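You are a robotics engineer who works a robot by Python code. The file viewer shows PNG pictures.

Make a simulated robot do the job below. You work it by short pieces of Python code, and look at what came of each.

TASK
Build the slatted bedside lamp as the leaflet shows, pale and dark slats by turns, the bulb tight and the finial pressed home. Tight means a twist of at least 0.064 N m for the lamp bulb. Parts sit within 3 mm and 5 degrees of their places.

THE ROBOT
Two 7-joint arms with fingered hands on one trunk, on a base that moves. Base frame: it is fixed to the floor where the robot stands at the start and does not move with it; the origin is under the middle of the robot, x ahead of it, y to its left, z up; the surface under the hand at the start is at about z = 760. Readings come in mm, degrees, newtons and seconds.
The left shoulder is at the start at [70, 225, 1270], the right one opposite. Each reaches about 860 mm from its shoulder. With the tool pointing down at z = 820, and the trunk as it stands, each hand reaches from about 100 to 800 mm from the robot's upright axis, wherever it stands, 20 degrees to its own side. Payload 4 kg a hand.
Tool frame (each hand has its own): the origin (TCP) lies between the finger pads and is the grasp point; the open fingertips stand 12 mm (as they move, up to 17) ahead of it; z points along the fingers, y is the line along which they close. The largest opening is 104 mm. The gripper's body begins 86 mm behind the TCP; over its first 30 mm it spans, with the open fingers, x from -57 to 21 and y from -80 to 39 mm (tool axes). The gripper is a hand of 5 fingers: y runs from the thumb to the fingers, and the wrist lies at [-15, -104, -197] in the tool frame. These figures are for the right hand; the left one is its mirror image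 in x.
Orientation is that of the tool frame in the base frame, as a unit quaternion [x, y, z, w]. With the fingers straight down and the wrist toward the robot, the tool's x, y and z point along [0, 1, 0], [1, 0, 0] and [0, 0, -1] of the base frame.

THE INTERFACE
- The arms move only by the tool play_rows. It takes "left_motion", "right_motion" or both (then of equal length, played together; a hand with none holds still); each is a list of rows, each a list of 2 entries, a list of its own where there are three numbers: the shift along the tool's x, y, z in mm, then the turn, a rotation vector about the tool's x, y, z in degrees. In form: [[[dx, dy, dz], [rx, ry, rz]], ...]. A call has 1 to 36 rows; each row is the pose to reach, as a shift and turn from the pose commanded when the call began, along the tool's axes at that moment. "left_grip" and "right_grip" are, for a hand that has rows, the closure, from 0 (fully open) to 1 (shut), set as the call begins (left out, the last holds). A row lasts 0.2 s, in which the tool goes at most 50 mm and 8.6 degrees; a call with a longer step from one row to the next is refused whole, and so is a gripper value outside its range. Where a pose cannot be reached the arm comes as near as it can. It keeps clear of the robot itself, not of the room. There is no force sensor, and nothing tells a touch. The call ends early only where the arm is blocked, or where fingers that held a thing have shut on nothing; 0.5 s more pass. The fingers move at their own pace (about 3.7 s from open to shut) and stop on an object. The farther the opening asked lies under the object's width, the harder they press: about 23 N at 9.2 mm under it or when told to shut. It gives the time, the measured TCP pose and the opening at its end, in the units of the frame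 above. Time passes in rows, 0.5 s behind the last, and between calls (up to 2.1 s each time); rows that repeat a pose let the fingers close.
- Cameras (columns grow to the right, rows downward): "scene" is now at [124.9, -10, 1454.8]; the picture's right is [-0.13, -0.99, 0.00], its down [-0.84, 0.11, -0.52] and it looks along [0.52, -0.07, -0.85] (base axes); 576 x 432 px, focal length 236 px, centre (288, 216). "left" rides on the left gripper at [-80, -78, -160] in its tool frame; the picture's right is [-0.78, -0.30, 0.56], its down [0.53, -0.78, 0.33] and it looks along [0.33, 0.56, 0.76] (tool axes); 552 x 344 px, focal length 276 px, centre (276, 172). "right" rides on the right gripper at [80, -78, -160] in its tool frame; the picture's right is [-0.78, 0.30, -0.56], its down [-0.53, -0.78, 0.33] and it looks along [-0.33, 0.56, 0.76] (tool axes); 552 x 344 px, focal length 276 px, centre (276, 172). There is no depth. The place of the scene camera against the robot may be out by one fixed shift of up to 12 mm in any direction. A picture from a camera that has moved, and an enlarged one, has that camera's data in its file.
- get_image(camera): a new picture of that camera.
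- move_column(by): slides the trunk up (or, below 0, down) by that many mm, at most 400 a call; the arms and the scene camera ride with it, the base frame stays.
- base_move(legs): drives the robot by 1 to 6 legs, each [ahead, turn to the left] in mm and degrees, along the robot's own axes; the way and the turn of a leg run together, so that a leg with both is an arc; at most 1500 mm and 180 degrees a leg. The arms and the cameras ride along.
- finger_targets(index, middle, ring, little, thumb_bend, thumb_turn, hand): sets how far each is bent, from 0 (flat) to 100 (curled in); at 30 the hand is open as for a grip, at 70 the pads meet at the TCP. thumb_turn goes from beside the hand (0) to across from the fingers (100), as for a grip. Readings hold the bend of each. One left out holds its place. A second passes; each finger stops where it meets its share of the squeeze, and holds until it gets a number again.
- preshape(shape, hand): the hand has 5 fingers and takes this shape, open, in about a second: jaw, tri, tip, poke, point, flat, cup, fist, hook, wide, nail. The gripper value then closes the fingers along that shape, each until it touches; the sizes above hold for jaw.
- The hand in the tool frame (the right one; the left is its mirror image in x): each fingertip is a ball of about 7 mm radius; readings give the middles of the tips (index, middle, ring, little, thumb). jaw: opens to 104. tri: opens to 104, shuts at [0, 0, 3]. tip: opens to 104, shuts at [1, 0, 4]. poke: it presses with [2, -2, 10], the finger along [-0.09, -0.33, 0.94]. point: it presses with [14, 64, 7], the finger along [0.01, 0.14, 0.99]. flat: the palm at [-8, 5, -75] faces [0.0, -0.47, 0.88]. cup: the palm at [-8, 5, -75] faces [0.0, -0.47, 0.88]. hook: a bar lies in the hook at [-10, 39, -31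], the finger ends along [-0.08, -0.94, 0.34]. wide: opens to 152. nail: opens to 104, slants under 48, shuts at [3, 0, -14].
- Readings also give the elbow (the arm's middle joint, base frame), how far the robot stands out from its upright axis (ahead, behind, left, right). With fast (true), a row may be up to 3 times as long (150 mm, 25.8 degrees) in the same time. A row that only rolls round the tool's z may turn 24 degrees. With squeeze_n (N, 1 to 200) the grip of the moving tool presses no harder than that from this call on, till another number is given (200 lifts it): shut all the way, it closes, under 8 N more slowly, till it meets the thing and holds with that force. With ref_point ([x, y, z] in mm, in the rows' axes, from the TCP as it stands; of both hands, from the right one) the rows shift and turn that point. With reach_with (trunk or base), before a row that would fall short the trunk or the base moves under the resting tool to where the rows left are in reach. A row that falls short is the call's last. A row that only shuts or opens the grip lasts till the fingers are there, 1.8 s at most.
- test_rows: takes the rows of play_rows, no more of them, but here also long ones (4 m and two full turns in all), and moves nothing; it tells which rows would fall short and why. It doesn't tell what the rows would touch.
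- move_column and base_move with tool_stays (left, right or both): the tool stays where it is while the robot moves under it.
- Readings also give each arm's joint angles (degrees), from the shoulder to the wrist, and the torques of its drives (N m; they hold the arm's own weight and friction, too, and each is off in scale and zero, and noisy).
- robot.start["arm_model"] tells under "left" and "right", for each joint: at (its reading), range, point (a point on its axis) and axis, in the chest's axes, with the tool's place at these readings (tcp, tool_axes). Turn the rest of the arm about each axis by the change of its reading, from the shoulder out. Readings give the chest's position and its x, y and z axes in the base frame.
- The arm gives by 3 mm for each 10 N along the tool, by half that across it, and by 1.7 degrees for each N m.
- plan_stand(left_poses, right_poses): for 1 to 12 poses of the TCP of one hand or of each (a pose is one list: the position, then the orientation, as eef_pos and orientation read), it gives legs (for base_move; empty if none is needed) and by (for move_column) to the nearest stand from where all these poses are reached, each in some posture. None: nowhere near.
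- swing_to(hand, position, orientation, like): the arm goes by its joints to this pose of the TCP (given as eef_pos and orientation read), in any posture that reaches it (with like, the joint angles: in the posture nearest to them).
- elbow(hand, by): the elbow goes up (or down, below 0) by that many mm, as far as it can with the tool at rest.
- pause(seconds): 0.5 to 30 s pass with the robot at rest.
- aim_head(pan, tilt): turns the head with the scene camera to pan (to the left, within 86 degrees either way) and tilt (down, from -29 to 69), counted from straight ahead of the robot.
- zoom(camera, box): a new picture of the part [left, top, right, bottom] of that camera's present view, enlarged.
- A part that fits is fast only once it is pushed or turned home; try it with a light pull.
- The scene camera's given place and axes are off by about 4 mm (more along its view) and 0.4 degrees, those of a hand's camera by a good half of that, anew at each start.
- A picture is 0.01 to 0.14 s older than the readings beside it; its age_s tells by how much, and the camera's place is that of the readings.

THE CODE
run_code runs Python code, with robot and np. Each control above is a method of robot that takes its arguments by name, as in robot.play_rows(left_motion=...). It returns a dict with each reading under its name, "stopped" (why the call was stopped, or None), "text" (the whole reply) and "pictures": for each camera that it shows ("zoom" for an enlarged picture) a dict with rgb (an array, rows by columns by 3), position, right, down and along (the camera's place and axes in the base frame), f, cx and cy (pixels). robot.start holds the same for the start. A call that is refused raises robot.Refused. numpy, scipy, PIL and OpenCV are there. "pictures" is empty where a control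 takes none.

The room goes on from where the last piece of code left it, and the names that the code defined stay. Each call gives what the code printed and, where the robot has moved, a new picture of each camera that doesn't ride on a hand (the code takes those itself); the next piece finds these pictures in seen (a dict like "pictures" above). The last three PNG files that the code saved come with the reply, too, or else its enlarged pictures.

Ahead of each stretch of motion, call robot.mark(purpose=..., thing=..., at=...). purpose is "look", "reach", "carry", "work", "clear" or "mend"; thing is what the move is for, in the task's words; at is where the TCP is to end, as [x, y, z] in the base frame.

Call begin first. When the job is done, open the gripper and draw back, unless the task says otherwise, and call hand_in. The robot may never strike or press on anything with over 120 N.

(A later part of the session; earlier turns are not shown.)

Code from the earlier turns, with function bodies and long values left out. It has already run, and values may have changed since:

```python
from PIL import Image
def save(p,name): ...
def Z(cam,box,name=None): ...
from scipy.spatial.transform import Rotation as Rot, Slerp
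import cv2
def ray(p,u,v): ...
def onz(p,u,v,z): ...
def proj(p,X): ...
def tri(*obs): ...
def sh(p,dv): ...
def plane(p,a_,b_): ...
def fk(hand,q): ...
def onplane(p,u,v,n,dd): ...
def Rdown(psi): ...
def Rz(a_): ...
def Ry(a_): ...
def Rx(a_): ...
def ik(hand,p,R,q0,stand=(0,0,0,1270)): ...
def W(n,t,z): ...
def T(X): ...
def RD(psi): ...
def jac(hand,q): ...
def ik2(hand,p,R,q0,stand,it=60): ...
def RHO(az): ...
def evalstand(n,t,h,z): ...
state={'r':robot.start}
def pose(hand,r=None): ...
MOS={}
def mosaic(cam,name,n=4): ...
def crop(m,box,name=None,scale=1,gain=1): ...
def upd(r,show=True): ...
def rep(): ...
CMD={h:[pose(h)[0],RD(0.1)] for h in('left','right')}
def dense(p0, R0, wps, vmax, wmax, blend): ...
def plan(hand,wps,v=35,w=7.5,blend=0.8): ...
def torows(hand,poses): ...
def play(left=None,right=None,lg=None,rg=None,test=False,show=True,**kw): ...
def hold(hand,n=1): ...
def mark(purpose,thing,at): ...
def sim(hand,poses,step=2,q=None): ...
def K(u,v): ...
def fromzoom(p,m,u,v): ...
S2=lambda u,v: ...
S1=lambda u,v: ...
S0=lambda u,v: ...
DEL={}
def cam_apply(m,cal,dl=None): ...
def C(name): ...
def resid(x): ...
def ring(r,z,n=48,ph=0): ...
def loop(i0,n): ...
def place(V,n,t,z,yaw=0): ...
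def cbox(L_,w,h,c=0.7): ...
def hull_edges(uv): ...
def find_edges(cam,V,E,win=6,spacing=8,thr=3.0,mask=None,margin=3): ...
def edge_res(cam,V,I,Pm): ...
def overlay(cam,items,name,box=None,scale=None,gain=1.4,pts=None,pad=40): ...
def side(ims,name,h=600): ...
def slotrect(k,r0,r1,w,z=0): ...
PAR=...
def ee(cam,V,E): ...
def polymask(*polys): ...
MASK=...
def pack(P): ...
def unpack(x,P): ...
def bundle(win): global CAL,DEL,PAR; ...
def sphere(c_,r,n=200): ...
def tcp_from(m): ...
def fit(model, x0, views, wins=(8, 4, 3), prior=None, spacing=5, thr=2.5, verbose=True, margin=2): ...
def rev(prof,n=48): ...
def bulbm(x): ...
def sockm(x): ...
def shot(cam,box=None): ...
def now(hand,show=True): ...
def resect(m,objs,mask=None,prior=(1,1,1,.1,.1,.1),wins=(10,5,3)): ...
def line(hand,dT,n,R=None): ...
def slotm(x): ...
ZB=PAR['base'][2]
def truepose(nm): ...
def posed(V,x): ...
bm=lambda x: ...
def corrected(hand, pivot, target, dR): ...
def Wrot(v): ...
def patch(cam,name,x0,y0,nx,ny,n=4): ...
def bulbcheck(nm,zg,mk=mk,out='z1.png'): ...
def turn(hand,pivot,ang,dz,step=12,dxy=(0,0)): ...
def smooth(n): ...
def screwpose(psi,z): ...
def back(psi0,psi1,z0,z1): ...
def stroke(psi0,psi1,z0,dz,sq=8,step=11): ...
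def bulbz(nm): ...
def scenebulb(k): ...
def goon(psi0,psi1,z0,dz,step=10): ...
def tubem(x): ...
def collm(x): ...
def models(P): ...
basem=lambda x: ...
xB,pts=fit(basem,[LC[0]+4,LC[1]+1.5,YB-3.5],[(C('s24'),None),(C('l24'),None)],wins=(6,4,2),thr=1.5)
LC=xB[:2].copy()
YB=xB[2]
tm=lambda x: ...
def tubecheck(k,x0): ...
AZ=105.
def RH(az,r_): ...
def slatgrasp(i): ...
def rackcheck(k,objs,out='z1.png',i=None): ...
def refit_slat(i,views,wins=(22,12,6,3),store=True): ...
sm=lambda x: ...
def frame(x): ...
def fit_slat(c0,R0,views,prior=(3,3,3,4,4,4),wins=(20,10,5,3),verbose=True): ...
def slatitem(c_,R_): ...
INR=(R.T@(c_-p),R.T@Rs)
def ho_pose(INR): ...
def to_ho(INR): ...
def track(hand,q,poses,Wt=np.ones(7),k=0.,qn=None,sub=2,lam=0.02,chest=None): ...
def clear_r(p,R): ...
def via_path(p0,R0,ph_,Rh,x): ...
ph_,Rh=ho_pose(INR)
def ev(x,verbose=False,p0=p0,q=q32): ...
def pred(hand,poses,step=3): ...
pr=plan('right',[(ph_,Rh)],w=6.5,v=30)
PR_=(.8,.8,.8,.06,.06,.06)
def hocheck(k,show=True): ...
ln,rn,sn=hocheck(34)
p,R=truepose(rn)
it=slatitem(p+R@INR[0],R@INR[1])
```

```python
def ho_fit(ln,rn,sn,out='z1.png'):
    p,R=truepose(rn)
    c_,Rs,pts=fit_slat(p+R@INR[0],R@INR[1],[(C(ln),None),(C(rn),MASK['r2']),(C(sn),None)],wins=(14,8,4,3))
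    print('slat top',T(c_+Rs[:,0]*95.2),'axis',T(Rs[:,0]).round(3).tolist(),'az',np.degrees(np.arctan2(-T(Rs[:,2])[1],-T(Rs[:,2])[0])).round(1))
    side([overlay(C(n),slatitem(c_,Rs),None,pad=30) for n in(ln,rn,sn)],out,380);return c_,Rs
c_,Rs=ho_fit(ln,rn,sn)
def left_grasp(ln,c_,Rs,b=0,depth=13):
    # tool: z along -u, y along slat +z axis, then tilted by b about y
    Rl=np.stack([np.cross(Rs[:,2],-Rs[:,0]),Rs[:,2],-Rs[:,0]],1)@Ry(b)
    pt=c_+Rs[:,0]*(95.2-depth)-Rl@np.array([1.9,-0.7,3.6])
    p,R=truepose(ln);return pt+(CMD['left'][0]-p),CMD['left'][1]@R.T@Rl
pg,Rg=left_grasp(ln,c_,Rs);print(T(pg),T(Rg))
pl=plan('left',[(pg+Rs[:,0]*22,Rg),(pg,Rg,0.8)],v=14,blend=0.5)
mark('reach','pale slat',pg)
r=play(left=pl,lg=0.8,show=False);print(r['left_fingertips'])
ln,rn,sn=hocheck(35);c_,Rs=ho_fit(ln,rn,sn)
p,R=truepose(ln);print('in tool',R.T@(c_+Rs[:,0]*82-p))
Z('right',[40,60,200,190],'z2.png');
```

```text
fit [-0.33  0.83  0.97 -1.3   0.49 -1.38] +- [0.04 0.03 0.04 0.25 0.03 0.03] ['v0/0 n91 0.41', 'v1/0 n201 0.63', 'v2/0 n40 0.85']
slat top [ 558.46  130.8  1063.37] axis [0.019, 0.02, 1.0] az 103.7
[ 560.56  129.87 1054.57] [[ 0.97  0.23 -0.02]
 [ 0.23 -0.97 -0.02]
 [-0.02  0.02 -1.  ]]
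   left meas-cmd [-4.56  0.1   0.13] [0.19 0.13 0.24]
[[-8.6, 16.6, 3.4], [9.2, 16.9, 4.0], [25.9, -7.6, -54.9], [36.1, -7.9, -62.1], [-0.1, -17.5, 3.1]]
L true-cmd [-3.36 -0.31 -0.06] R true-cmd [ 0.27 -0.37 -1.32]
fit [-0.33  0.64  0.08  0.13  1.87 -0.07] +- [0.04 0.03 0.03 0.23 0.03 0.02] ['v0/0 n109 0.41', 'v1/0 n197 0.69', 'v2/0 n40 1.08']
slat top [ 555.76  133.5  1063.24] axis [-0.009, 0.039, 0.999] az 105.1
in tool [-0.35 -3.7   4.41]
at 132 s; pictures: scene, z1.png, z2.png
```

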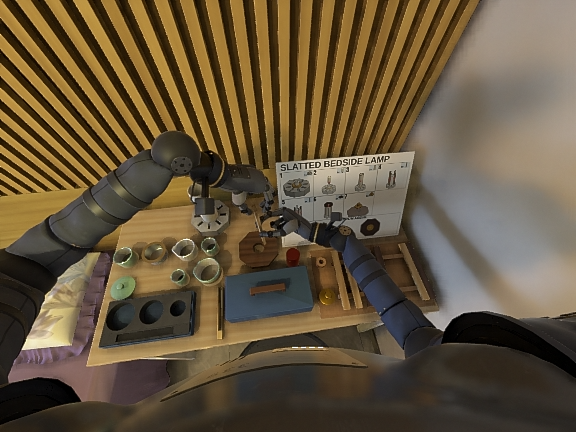

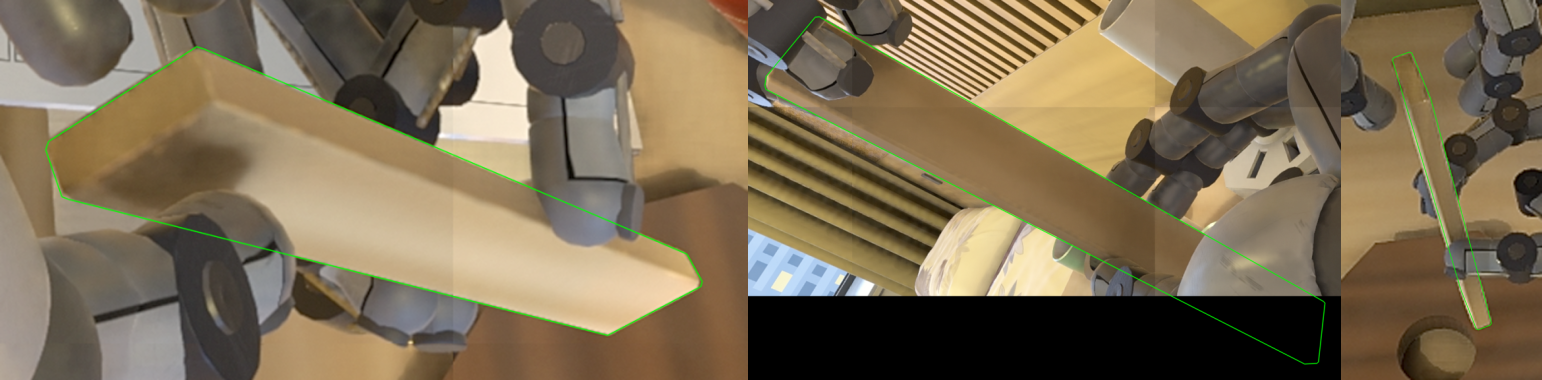

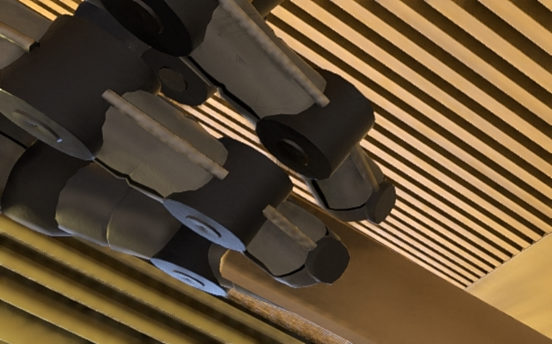

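```python
pg,Rg=left_grasp(ln,c_,Rs)
r=play(left=[(pg,Rg)]*5,lg=1,squeeze_n=14,show=False);print(r['t'],r['left_grip_width'],r['left_fingertips'],r['right_grip_width'],r['right_fingertips'])
p,R=truepose(rn);INR=(R.T@(c_-p),R.T@Rs)
ln,rn,sn=hocheck(36);c_,Rs=ho_fit(ln,rn,sn)
p,R=truepose(ln);print('in tool',R.T@(c_+Rs[:,0]*82-p),(R.T@Rs).round(3).tolist())
Z('right',[40,60,200,190],'z2.png');Z('left',[230,170,340,270],'z3.png');
```

```text
left meas-cmd [-3.36 -0.23 -0.15] [ 0.14  0.31 -0.12]
133.5 3.1 [[-7.4, 8.6, 3.5], [9.2, 7.7, 3.9], [23.8, -7.2, -58.9], [36.3, -8.4, -65.1], [-0.5, -9.0, 2.7]] 14.2 [[8.0, 13.8, 4.4], [-8.0, 14.3, 3.8], [-24.8, -4.8, -64.5], [-36.8, -5.6, -69.5], [-0.2, -18.6, 3.4]]
L true-cmd [-3.52 -0.81  0.39] R true-cmd [ 0.31 -0.31 -1.36]
fit [ 0.93 -0.15 -0.21  1.63 -0.21  0.16] +- [0.04 0.02 0.04 0.23 0.03 0.02] ['v0/0 n112 0.65', 'v1/0 n185 0.52', 'v2/0 n40 0.56']
slat top [ 555.72  133.39 1064.14] axis [-0.011, 0.034, 0.999] az 106.7
in tool [ 2.16 -1.1   3.33] [[-0.007, -0.999, 0.035], [0.004, 0.035, 0.999], [-1.0, 0.007, 0.004]]
at 133 s; pictures: scene, z1.png, z2.png, z3.png
```

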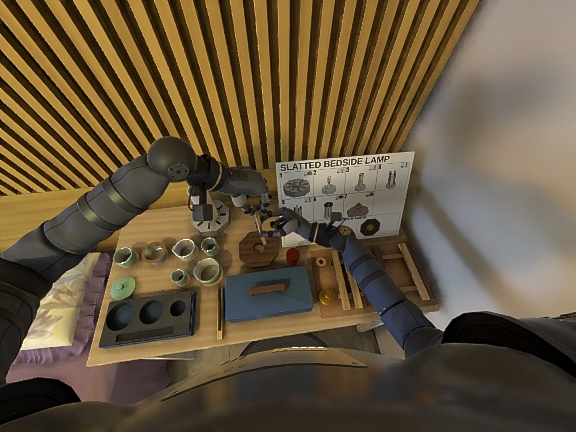

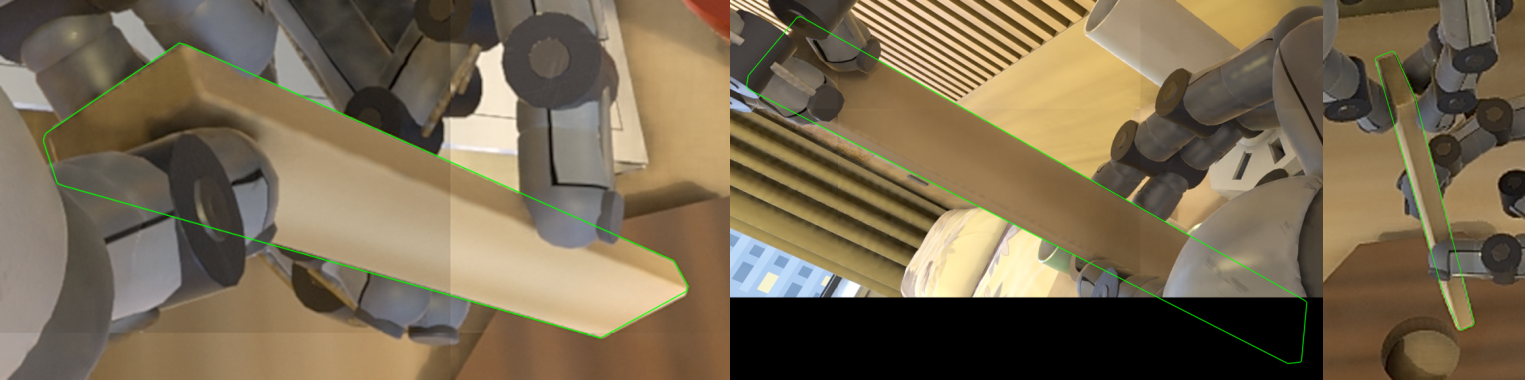

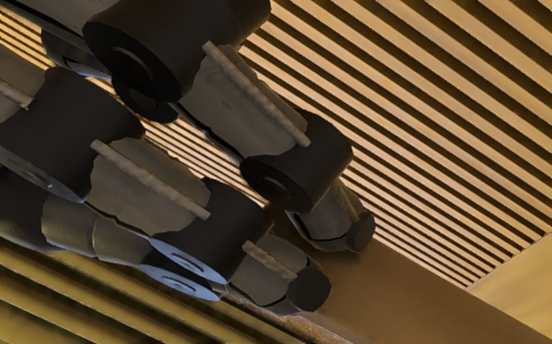

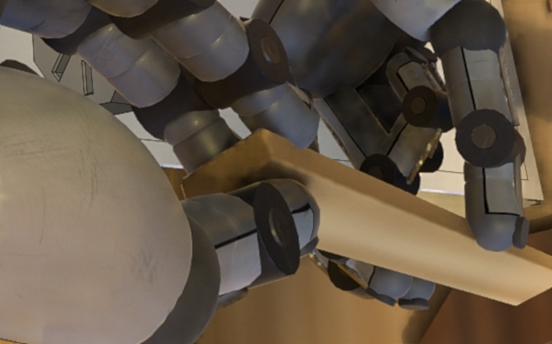

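```python
mark('clear','pale slat',CMD['right'][0])
r=play(right=hold('right',3),rg=0.55,show=False);print(r['t'],r['left_grip_width'],r['left_fingertips'],r['right_grip_width'])
ln,rn,sn=hocheck(37);c_,Rs=ho_fit(ln,rn,sn)
p,R=truepose(ln);INL=(R.T@(c_-p),R.T@Rs);print('in tool',R.T@(c_+Rs[:,0]*82-p),'bottom',R.T@(c_-Rs[:,0]*95.2-p),(R.T@Rs).round(3).tolist())
```

```text
right meas-cmd [ 1.13 -0.99 -1.59] [-0.4  -0.   -0.19]
135.2 3.1 [[-7.4, 8.6, 3.5], [9.9, 6.2, 3.5], [25.2, -5.1, -66.1], [36.9, -5.1, -69.9], [0.0, -9.6, 2.6]] 46.5
L true-cmd [-3.66 -0.6   0.26] R true-cmd [ 0.37 -0.34 -1.3 ]
fit [ 0.59  1.52 -1.34  2.89 -0.7  -0.98] +- [0.05 0.02 0.03 0.22 0.03 0.02] ['v0/0 n122 0.39', 'v1/0 n185 0.65', 'v2/0 n41 0.72']
slat top [ 555.94  133.78 1063.82] axis [0.011, 0.032, 0.999] az 108.0
in tool [ 2.27 -1.29  3.51] bottom [ -0.02  -3.38 180.68] [[0.013, -0.998, 0.056], [0.012, 0.056, 0.998], [-1.0, -0.012, 0.013]]
at 135 s; pictures: scene, z1.png
```

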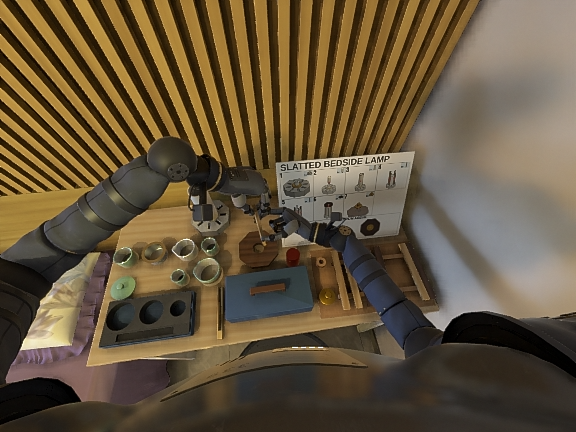

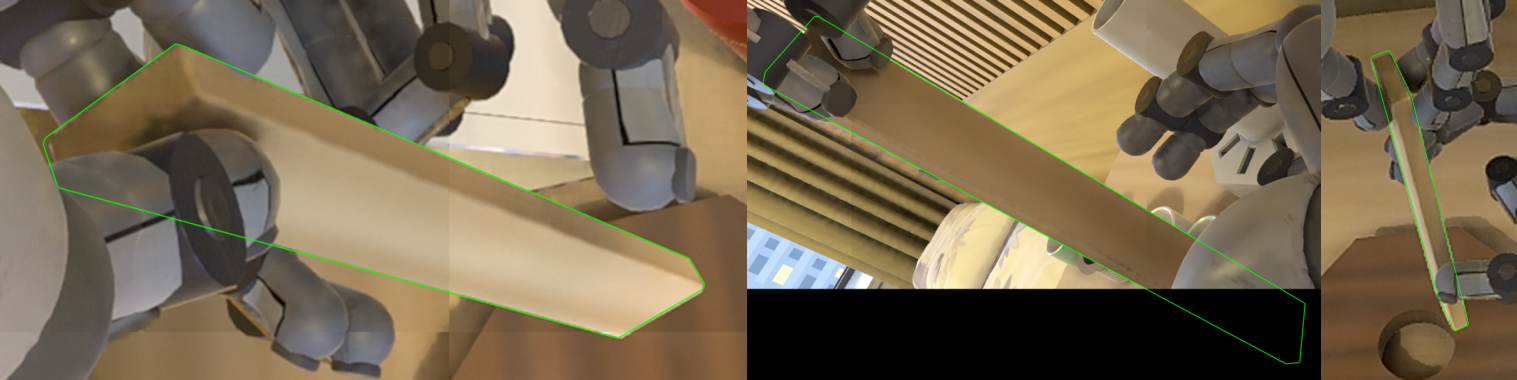

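```python
PSI={0:-90,4:-90,2:0,6:0,1:-45,5:-45,3:45,7:45}
def slotframe(k):
    a_=np.radians(45*k+YB);rad=W(np.cos(a_),np.sin(a_),0);ps=np.radians(PSI[k]+YB);zz=W(np.cos(ps),np.sin(ps),0);u=np.array([0,0,1.])
    return W(LC[0],LC[1],ZB)+45.0*rad,np.stack([u,np.cross(zz,u),zz],1),rad
LOFF=W(2.3,0.5,0)
def lpose(bottom,Rs):
    R=Rs@INL[1].T;return bottom+Rs[:,0]*95.2-R@INL[0]+LOFF,R
UP=np.array([0,0,1.]);AZV=W(np.cos(np.radians(AZ)),np.sin(np.radians(AZ)),0)
k=4;sp,Rk,rad=slotframe(k);p0,R0=CMD['left']
pl=plan('left',[(p0+AZV*40,R0,0.7),lpose(sp+rad*22+UP*70,Rk),(*lpose(sp+rad*2+UP*30,Rk),0.7),(*lpose(sp+UP*8,Rk),0.5)],v=30,blend=1.0)
pred('left',pl);print(play(left=pl,test=True))
mark('carry','pale slat',pl[-1][0])
r=play(left=pl);print(r['left_grip_width'],r['left_fingertips'],r['left_joint torques'])
def slotcheck(n,k,scene=True,right=False,prior=(1,1,1,3,2,2),wins=(10,5,3)):
    global INL
    ln,sn,rn='l%d'%n,'s%d'%n,'r%d'%n;patch('left',ln,210,160,2,2);vs=[ln]
    DEL[ln]=resect(MOS[ln],['base'],prior=PR_,wins=(6,3,2))
    if scene: patch('scene',sn,150,150,1,1);DEL[sn]=resect(MOS[sn],['base','cap'],prior=PR_,wins=(4,2));vs.append(sn)
    if right: patch('right',rn,60,30,2,2);DEL[rn]=resect(MOS[rn],['base','wall'],prior=PR_,wins=(6,3,2));vs.append(rn)
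    p,R=truepose(ln);c0=p+R@INL[0];R0=R@INL[1];pv=c0+R0[:,0]*82
    def ps(x): Rn=R0@Rot.from_rotvec(np.radians(x[3:])).as_matrix();return pv+R0@x[:3]-Rn[:,0]*82,Rn
    x,pts=fit(lambda x:slatitem(*ps(x)),np.zeros(6),[(C(v),None) for v in vs],prior=prior,wins=wins,spacing=6,thr=1.5)
    c_,Rs=ps(x);INL=(R.T@(c_-p),R.T@Rs);sp,Rk,rad=slotframe(k);bt=c_-Rs[:,0]*95.2;tan=np.cross(UP,rad);B=np.stack([rad,tan,UP])
    print('del',DEL[ln],'true-cmd',T(p-CMD['left'][0]),'\nbottom (rad,tan,z)',B@(bt-sp),'rot',B@np.degrees(Rot.from_matrix(Rs@Rk.T).as_rotvec()))
    side([overlay(C(v),slatitem(c_,Rs)+basem(xB),None,pad=15) for v in vs],'z1.png',640);return bt,Rs
bt,Rs=slotcheck(38,4)
```

```text
pred left 15 elbow t 508.0 556.0 qmin [ 44.  35. -56.  69.  66. -82. -78.] qmax [ 53.  45. -50. 117.  96. -68. -11.] step 9.0 end [ 52.  37. -52.  69.  95. -80. -78.]
(15, 'every row is in reach\nleft fingertips at the last pose, as now bent (base frame): [[703.0, 219.0, 979.0], [721.0, 215.0, 979.0], [738.0, 224.0, 1048.0], [749.0, 221.0, 1053.0], [715.0, 234.0, 980.0]]')
t 138.5 stopped None chest [ 119.19  108.85 1348.5 ]
  left T [676.87 318.16 981.9 ] y [-0.11 -0.99  0.01] z [ 0.01 -0.01 -1.  ] w 3.4 q [ 50.  37. -50.  70.  93. -81. -77.] elbow [ 407.  522. 1187.]
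  right T [559.02 125.53 953.6 ] y [ 0.97  0.24 -0.03] z [-0.24  0.97 -0.01] w 46.5 q [  1.  11. -18.  81. 108. -51. -13.] elbow [ 213. -171. 1025.]
   left meas-cmd [-3.71  0.23 -0.9 ] [0.19 0.2  0.03]
3.4 [[-8.9, 7.9, 3.5], [7.6, 6.7, 4.6], [25.1, -4.4, -65.7], [37.3, -5.8, -71.7], [0.0, -9.6, 2.6]] [20.68, 3.27, 5.36, 4.19, 0.6, 0.22, -0.12]
fit [-1.    0.23  0.2  -1.74 -0.53 -0.1 ] +- [0.21 0.11 0.11 0.24 0.04 0.05] ['v0/0 n156 0.11', 'v1/0 n55 0.24']
del [-0.44  0.22 -0.18 -0.01 -0.01  0.01] true-cmd [-5.11  0.11 -0.15] 
bottom (rad,tan,z) [ 3.66 -2.17  6.85] rot [-0.61 -0.2  -1.55]
at 138 s; pictures: scene, z1.png
```

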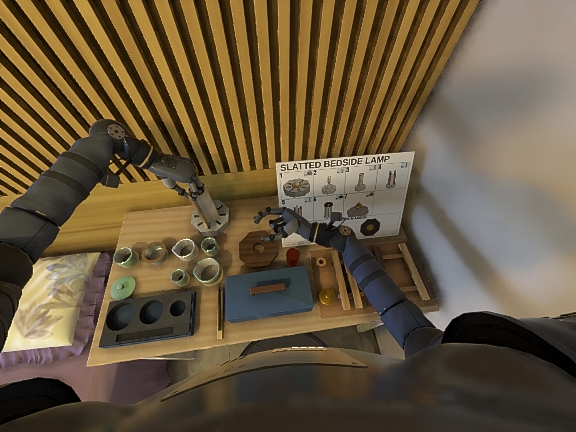

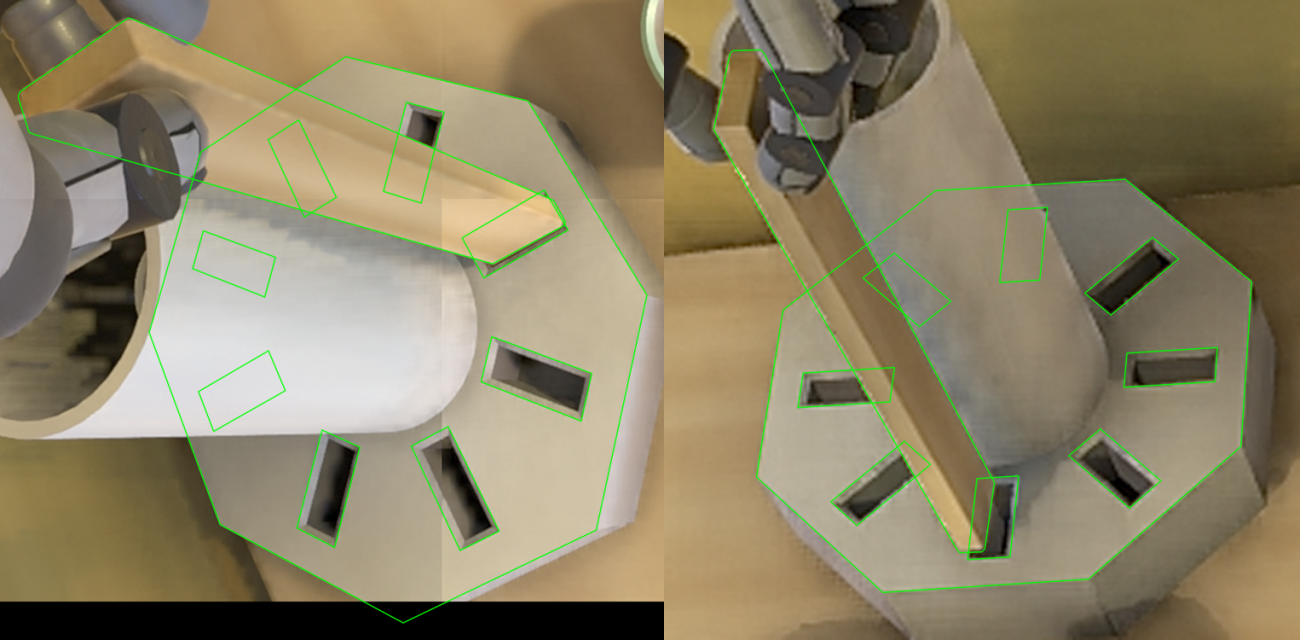

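```python
def aim(k,bt,Rs,z):
    sp,Rk,rad=slotframe(k);return corrected('left',bt,sp+UP*z,Rk@Rs.T)
pl=[aim(4,bt,Rs,z) for z in(5,3.5,1.5,-1,-4,-7)]
r=play(left=pl,show=False);print(r['left_grip_width'],r['left_fingertips'],r['left_joint torques'])
bt,Rs=slotcheck(39,4)
```

```text
left meas-cmd [-3.83 -1.07  4.52] [0.11 0.02 0.09]
3.4 [[-9.3, 7.9, 3.6], [7.1, 7.0, 3.2], [25.1, -4.4, -65.7], [37.3, -5.8, -71.7], [-0.3, -9.4, 3.4]] [14.66, 4.06, 3.01, 3.05, 0.05, 0.1, -0.17]
fit [ 0.61  0.44 -0.39  1.18  1.07 -0.08] +- [0.22 0.12 0.12 0.23 0.04 0.05] ['v0/0 n160 0.10', 'v1/0 n55 0.47']
del [-0.15 -0.5  -1.3   0.01  0.01  0.01] true-cmd [-3.95 -0.67  4.67] 
bottom (rad,tan,z) [-1.06  3.69 -1.51] rot [1.13 0.09 1.15]
at 140 s; pictures: scene, z1.png
```

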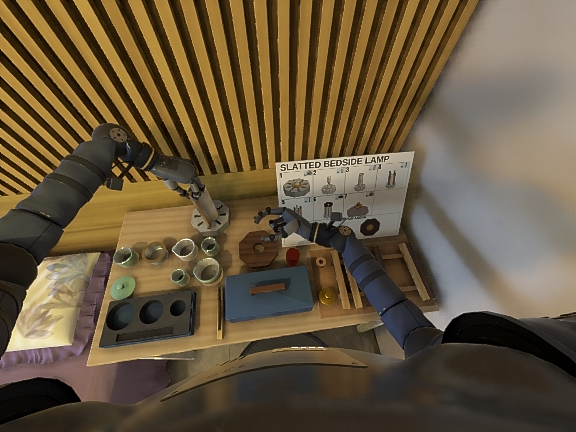

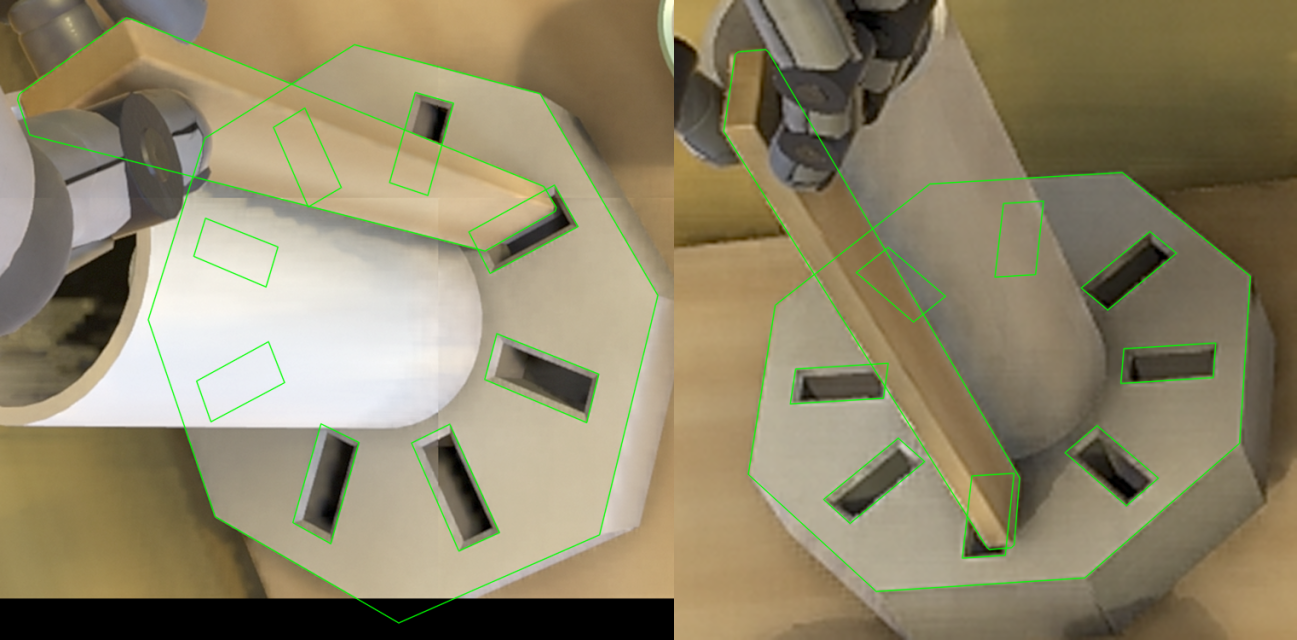

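```python
mark('mend','pale slat',CMD['left'][0])
sp,Rk,rad=slotframe(4);tan=np.cross(UP,rad)
pl=line('left',(0,0,8.5),3)+line('left',(0,0,8.5),1)
r=play(left=pl,lg=1,squeeze_n=200,show=False);print(r['t'],r['left_grip_width'],r['left_fingertips'],r['left_joint torques'])
bt,Rs=slotcheck(40,4);print(INL[0]-INL[1][:,0]*95.2)
```

```text
left meas-cmd [-5.13  0.27 -1.18] [0.22 0.14 0.09]
140.8 3.0 [[-7.8, 7.8, 3.4], [7.2, 6.2, 3.5], [25.1, -4.4, -65.7], [37.3, -5.8, -71.7], [-0.3, -9.4, 3.4]] [20.92, 4.14, 5.44, 4.75, 0.64, 0.14, -0.06]
fit [-0.13  0.22  0.2   2.25  0.12  1.73] +- [0.22 0.11 0.12 0.27 0.04 0.04] ['v0/0 n154 0.10', 'v1/0 n53 0.41']
del [ 0.85 -0.08 -0.42 -0.    0.03 -0.01] true-cmd [-4.95  0.29 -0.57] 
bottom (rad,tan,z) [-4.05  2.99  1.68] rot [1.18 1.45 3.33]
[  3.96  -1.63 181.19]
at 141 s; pictures: scene, z1.png
```

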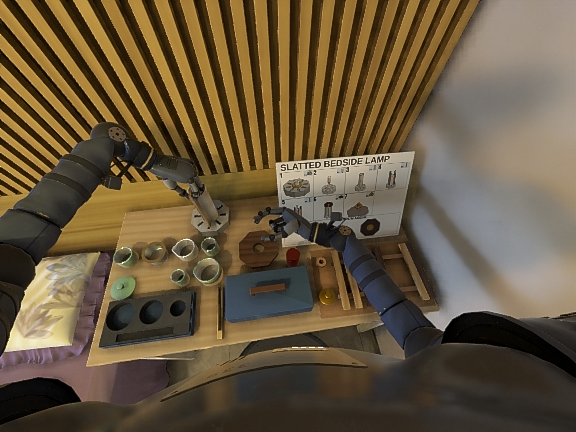

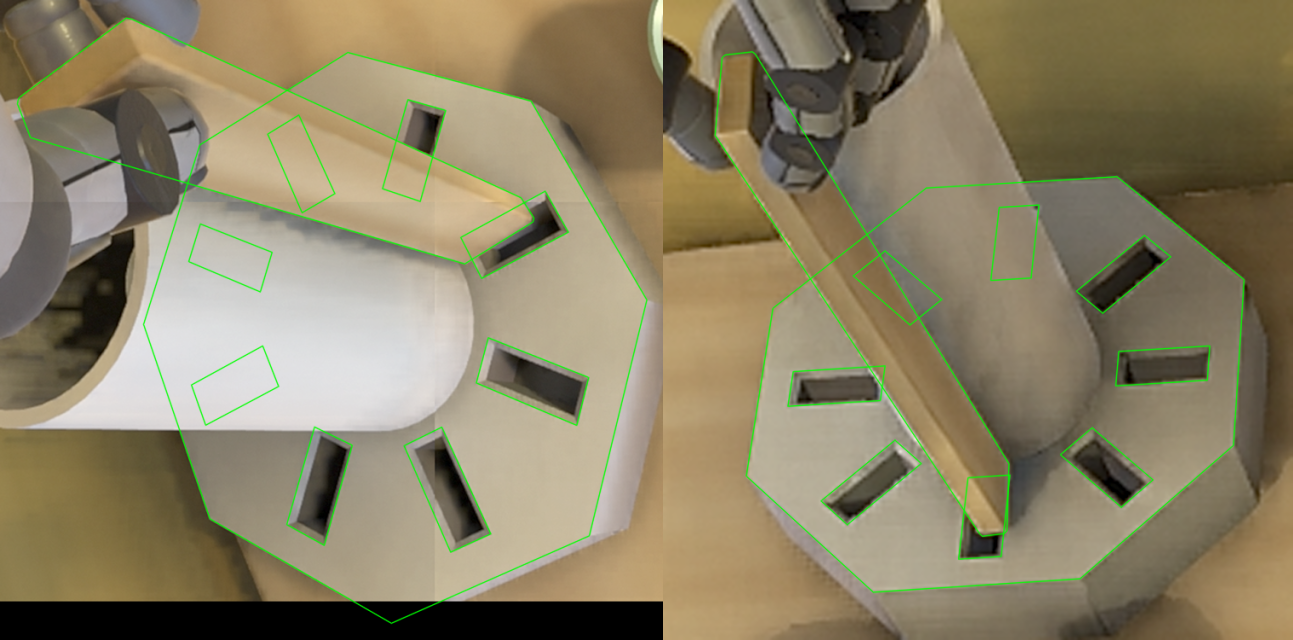

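```python
ims=[crop(MOS[n],[980,740,1260,1020],None,2,1.4)['rgb'] for n in('l36','l37','l38','l39','l40')]
def shift(a_,b_,box):
    x0,y0,x1,y1=box;g=lambda m:cv2.GaussianBlur(np.log(cv2.cvtColor(m['rgb'],cv2.COLOR_RGB2GRAY).astype(np.float32)+15),(0,0),1)
    hp=lambda im:im-cv2.GaussianBlur(im,(0,0),4)
    A=hp(g(MOS[a_]))[y0:y1,x0:x1];B=hp(g(MOS[b_]))[y0-15:y1+15,x0-15:x1+15];m=cv2.matchTemplate(B,A,cv2.TM_CCOEFF_NORMED);j,i=np.unravel_index(m.argmax(),m.shape)
    f_=lambda a,b,c:0.5*(a-c)/(a-2*b+c)
    return np.array([i-15+f_(*m[j,i-1:i+2]),j-15+f_(*m[j-1:j+2,i])]).round(1).tolist()
for n in('l37','l38','l39','l40'): print(n,'thumb',shift('l36',n,(1095,890,1160,965)),'index',shift('l36',n,(1080,690,1170,790)),'palm',shift('l36',n,(860,880,900,960)))
Image.fromarray(np.vstack([np.hstack(ims[1:3]),np.hstack(ims[3:5])])).save('z1.png')
```

```text
l37 thumb [0.7, 0.0] index [-1.0, -1.6] palm [-0.0, -0.1]
l38 thumb [1.0, 2.7] index [2.2, -3.1] palm [-0.6, 0.5]
l39 thumb [4.3, 2.4] index [2.7, -2.2] palm [-0.6, -0.1]
l40 thumb [3.9, -2.9] index [-0.8, -1.3] palm [-0.6, -0.5]
at 141 s; pictures: z1.png
```

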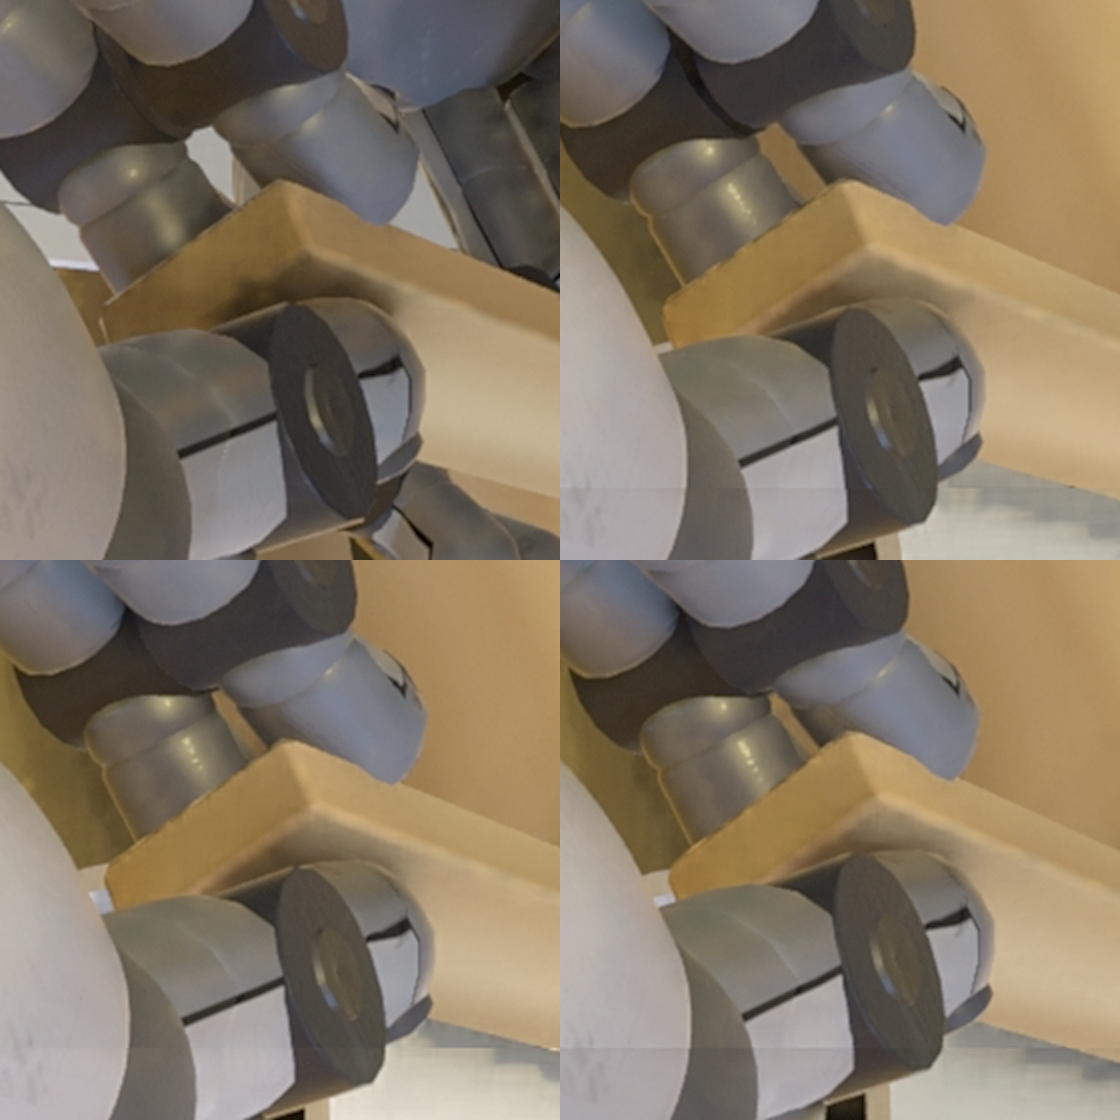

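```python
mark('carry','pale slat',aim(4,bt,Rs,-28)[0])
r=play(left=plan('left',[aim(4,bt,Rs,1.7)],v=3,blend=0.2),show=False);print(r['t'],r['left_grip_width'],r['left_fingertips'],r['left_joint torques'])
bt,Rs=slotcheck(41,4);print(INL[0]-INL[1][:,0]*95.2)
```

```text
left meas-cmd [-4.81 -0.6   0.42] [-0.    0.23 -0.06]
141.5 3.0 [[-7.8, 7.8, 3.4], [7.2, 6.2, 3.5], [25.1, -4.4, -65.7], [37.3, -5.8, -71.7], [-0.3, -9.4, 3.4]] [21.43, 3.61, 4.84, 4.14, 0.61, -0.02, -0.07]
fit [-0.43 -0.19  0.22  0.3  -0.05 -0.07] +- [0.22 0.1  0.12 0.25 0.04 0.04] ['v0/0 n152 0.17', 'v1/0 n55 0.39']
del [ 0.07  0.2  -0.1  -0.    0.    0.  ] true-cmd [-5.74  0.38  0.59] 
bottom (rad,tan,z) [0.54 1.31 2.29] rot [0.26 0.02 0.23]
[  3.95  -1.58 181.63]
at 142 s; pictures: scene, z1.png
```

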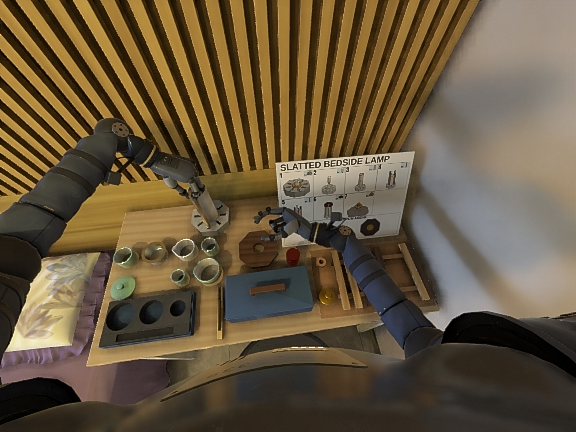

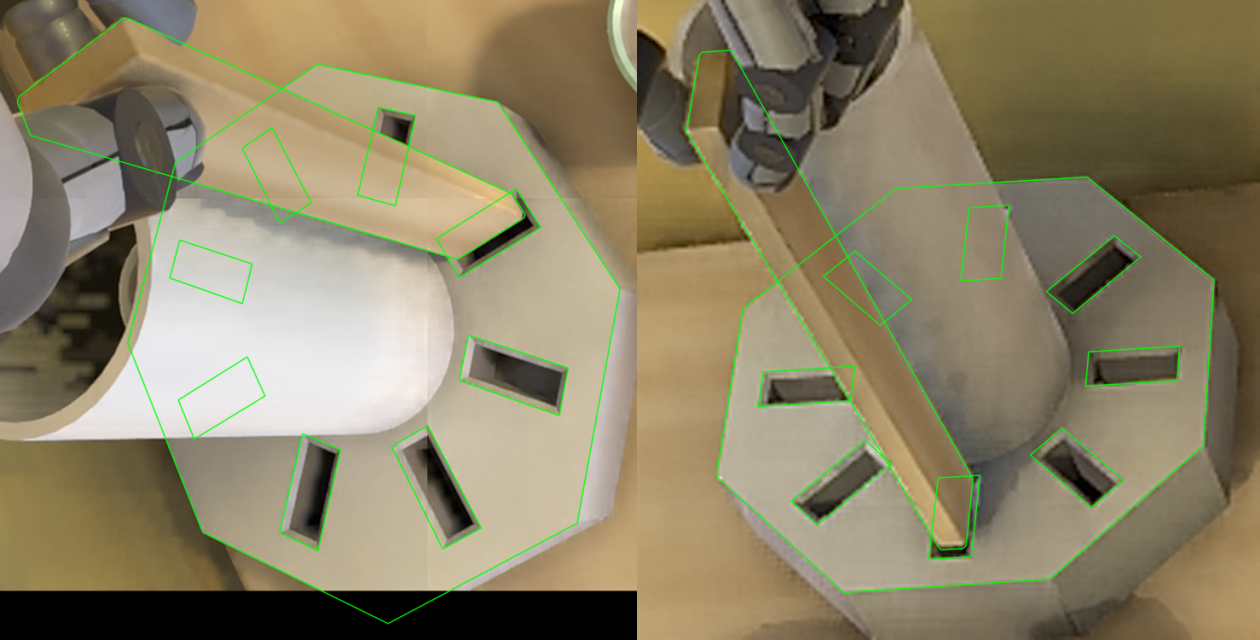

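```python
def aim2(k,bt,z,g=0.7):
    sp,Rk,rad=slotframe(k);d_=sp-bt;d_[:2]*=g;d_[2]+=z;return CMD['left'][0]+d_,CMD['left'][1]
pl=[aim2(4,bt,z) for z in(1.5,-1,-3.5,-6)]
r=play(left=pl,show=False);print(r['left_grip_width'],r['left_fingertips'],r['left_joint torques'])
bt,Rs=slotcheck(42,4);print(INL[0]-INL[1][:,0]*95.2)
```

```text
left meas-cmd [-4.28 -1.17  3.51] [-0.23  0.12  0.07]
3.0 [[-7.8, 7.8, 3.4], [7.8, 6.6, 2.8], [25.1, -4.4, -65.7], [37.3, -5.8, -71.7], [-0.3, -9.4, 3.4]] [17.12, 3.39, 3.45, 2.5, 0.11, 0.03, -0.22]
fit [ 0.84 -0.43 -0.04 -0.76 -0.44  0.86] +- [0.23 0.1  0.12 0.26 0.04 0.04] ['v0/0 n153 0.15', 'v1/0 n53 0.34']
del [ 0.97  0.23 -0.06 -0.01  0.03 -0.03] true-cmd [-4.95 -0.44  4.67] 
bottom (rad,tan,z) [-4.54 -0.4  -1.03] rot [-0.23  1.12 -0.47]
[  6.88  -3.23 180.71]
at 143 s; pictures: scene, z1.png
```

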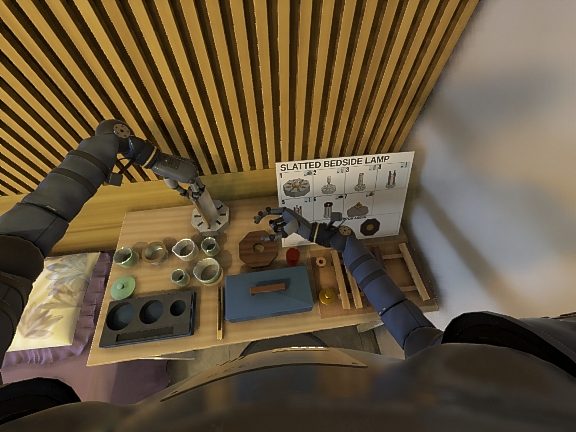

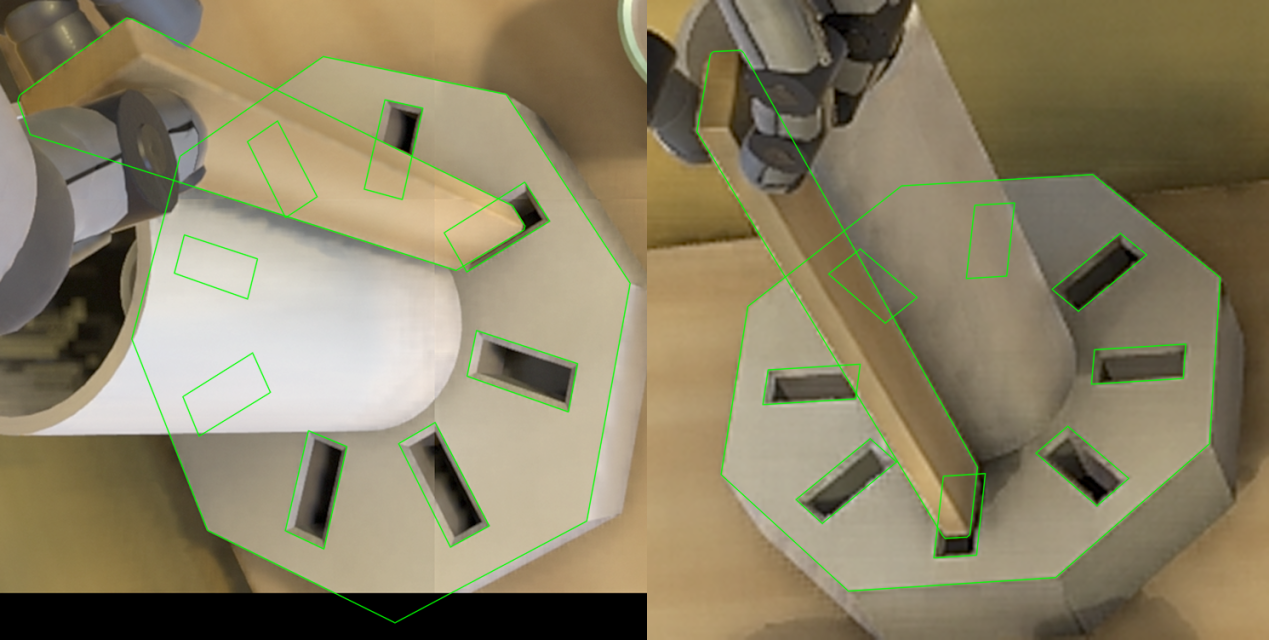

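```python
mark('mend','pale slat',CMD['left'][0])
p0,R0=CMD['left'];btc=bt-UP*4.5
w1=corrected('left',btc,sp+UP*2.5,Rk@Rs.T)
pl=[(p0+UP*3.5,R0),(p0+UP*7,R0)]+dense(p0+UP*7,R0,[w1],2,7,0.3)
r=play(left=pl,show=False);print(r['t'],r['left_grip_width'],r['left_fingertips'],r['left_joint torques'])
bt,Rs=slotcheck(43,4);print(INL[0]-INL[1][:,0]*95.2)
for j in range(3):
    r=upd(robot.pause(seconds=0.5),False);print(r['t'],r['left_grip_width'],r['left_fingertips'])
    bt,Rs=slotcheck(44+j,4);print(INL[0]-INL[1][:,0]*95.2)
```

```text
left meas-cmd [-4.42  0.    0.61] [0.29 0.13 0.16]
143.7 3.0 [[-7.8, 7.8, 3.4], [8.6, 6.9, 1.9], [25.1, -4.4, -65.7], [37.3, -5.8, -71.7], [0.7, -9.4, 2.5]] [21.62, 2.85, 5.12, 4.07, 0.69, -0.03, -0.07]
fit [-0.4  -0.15  0.16 -0.24  0.04 -1.11] +- [0.2  0.09 0.11 0.25 0.04 0.04] ['v0/0 n156 0.16', 'v1/0 n55 0.22']
del [ 0.65 -0.1  -0.34  0.    0.03 -0.  ] true-cmd [-4.33  0.66  0.4 ] 
bottom (rad,tan,z) [ 3.05 -1.83  2.27] rot [-0.25 -1.21 -0.16]
[  3.63  -2.71 181.18]
144.2 2.6 [[-8.9, 7.4, 4.0], [7.3, 6.0, 3.3], [25.1, -4.4, -65.7], [37.3, -5.8, -71.7], [-1.5, -10.3, 3.1]]
fit [-0.03  0.1  -0.06 -0.53 -0.07 -0.13] +- [0.21 0.1  0.11 0.26 0.04 0.04] ['v0/0 n157 0.20', 'v1/0 n55 0.34']
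del [ 0.65 -0.16 -0.33  0.    0.03 -0.01] true-cmd [-4.43  0.59  0.39] 
bottom (rad,tan,z) [ 3.71 -2.04  2.24] rot [-0.32 -1.36 -0.7 ]
[  3.1   -2.96 181.21]
144.7 3.0 [[-8.9, 7.4, 4.0], [8.4, 7.3, 3.3], [25.1, -4.4, -65.7], [37.3, -5.8, -71.7], [-1.5, -10.3, 3.1]]
fit [ 0.03  0.07 -0.02  0.67  0.02  0.05] +- [0.2  0.1  0.11 0.25 0.04 0.04] ['v0/0 n154 0.18', 'v1/0 n55 0.35']
del [ 0.63 -0.14 -0.25  0.    0.03  0.  ] true-cmd [-4.42  0.54  0.23] 
bottom (rad,tan,z) [ 3.63 -1.95  2.11] rot [-0.31 -1.31 -0.04]
[  3.19  -2.92 181.18]
145.2 3.0 [[-8.9, 7.4, 4.0], [8.4, 7.3, 3.3], [25.1, -4.4, -65.7], [37.3, -5.8, -71.7], [-1.5, -10.3, 3.1]]
fit [-0.02  0.01 -0.   -0.02  0.    0.01] +- [0.21 0.1  0.11 0.25 0.04 0.04] ['v0/0 n149 0.17', 'v1/0 n55 0.32']
del [ 0.64 -0.13 -0.28  0.    0.03 -0.  ] true-cmd [-4.41  0.57  0.24] 
bottom (rad,tan,z) [ 3.61 -1.97  2.1 ] rot [-0.3  -1.3  -0.06]
[  3.21  -2.92 181.2 ]
at 145 s; pictures: scene, z1.png
```

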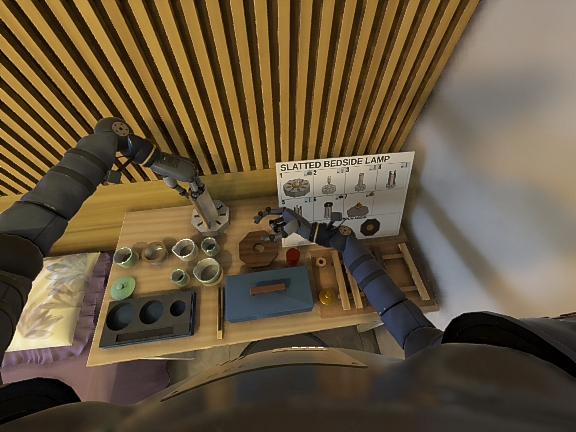

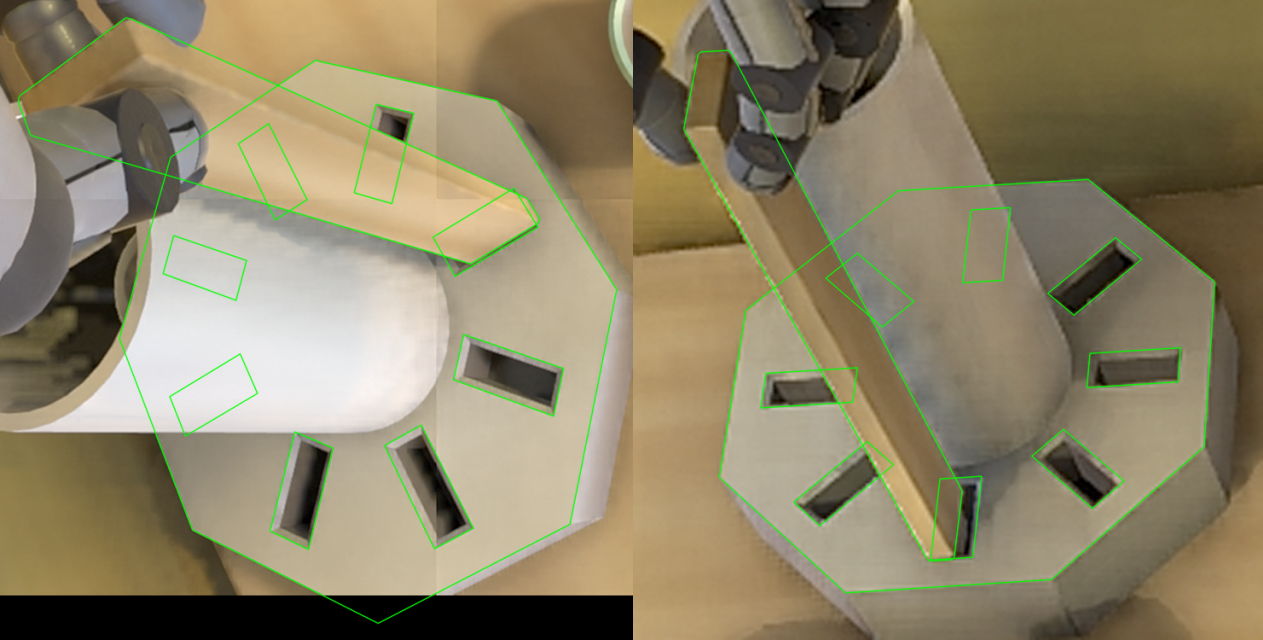

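```python
mark('carry','pale slat',aim(4,bt,Rs,-28)[0])
r=play(left=plan('left',[aim(4,bt,Rs,0.5)],v=2,blend=0.3),show=False);print(r['t'],r['left_joint torques'])
bt,Rs=slotcheck(47,4);print(INL[0]-INL[1][:,0]*95.2)
u=proj(shot('left'),sp);Z('left',[u[0]-40,u[1]-25,u[0]+40,u[1]+25],'z2.png');
```

```text
left meas-cmd [-3.29 -0.25 -1.1 ] [ 0.2   0.04 -0.  ]
146.0 [20.35, 3.83, 5.14, 4.6, 0.64, 0.13, -0.13]
fit [-0.37  0.07 -0.05 -0.24  0.   -0.  ] +- [0.21 0.1  0.11 0.25 0.04 0.04] ['v0/0 n155 0.15', 'v1/0 n55 0.37']
del [-0.14 -0.32  0.09  0.01 -0.    0.  ] true-cmd [-4.03  0.48  0.72] 
bottom (rad,tan,z) [-0.14  0.45  0.71] rot [ 0.14 -0.06 -0.38]
[  3.14  -2.95 181.56]
at 146 s; pictures: scene, z1.png, z2.png
```

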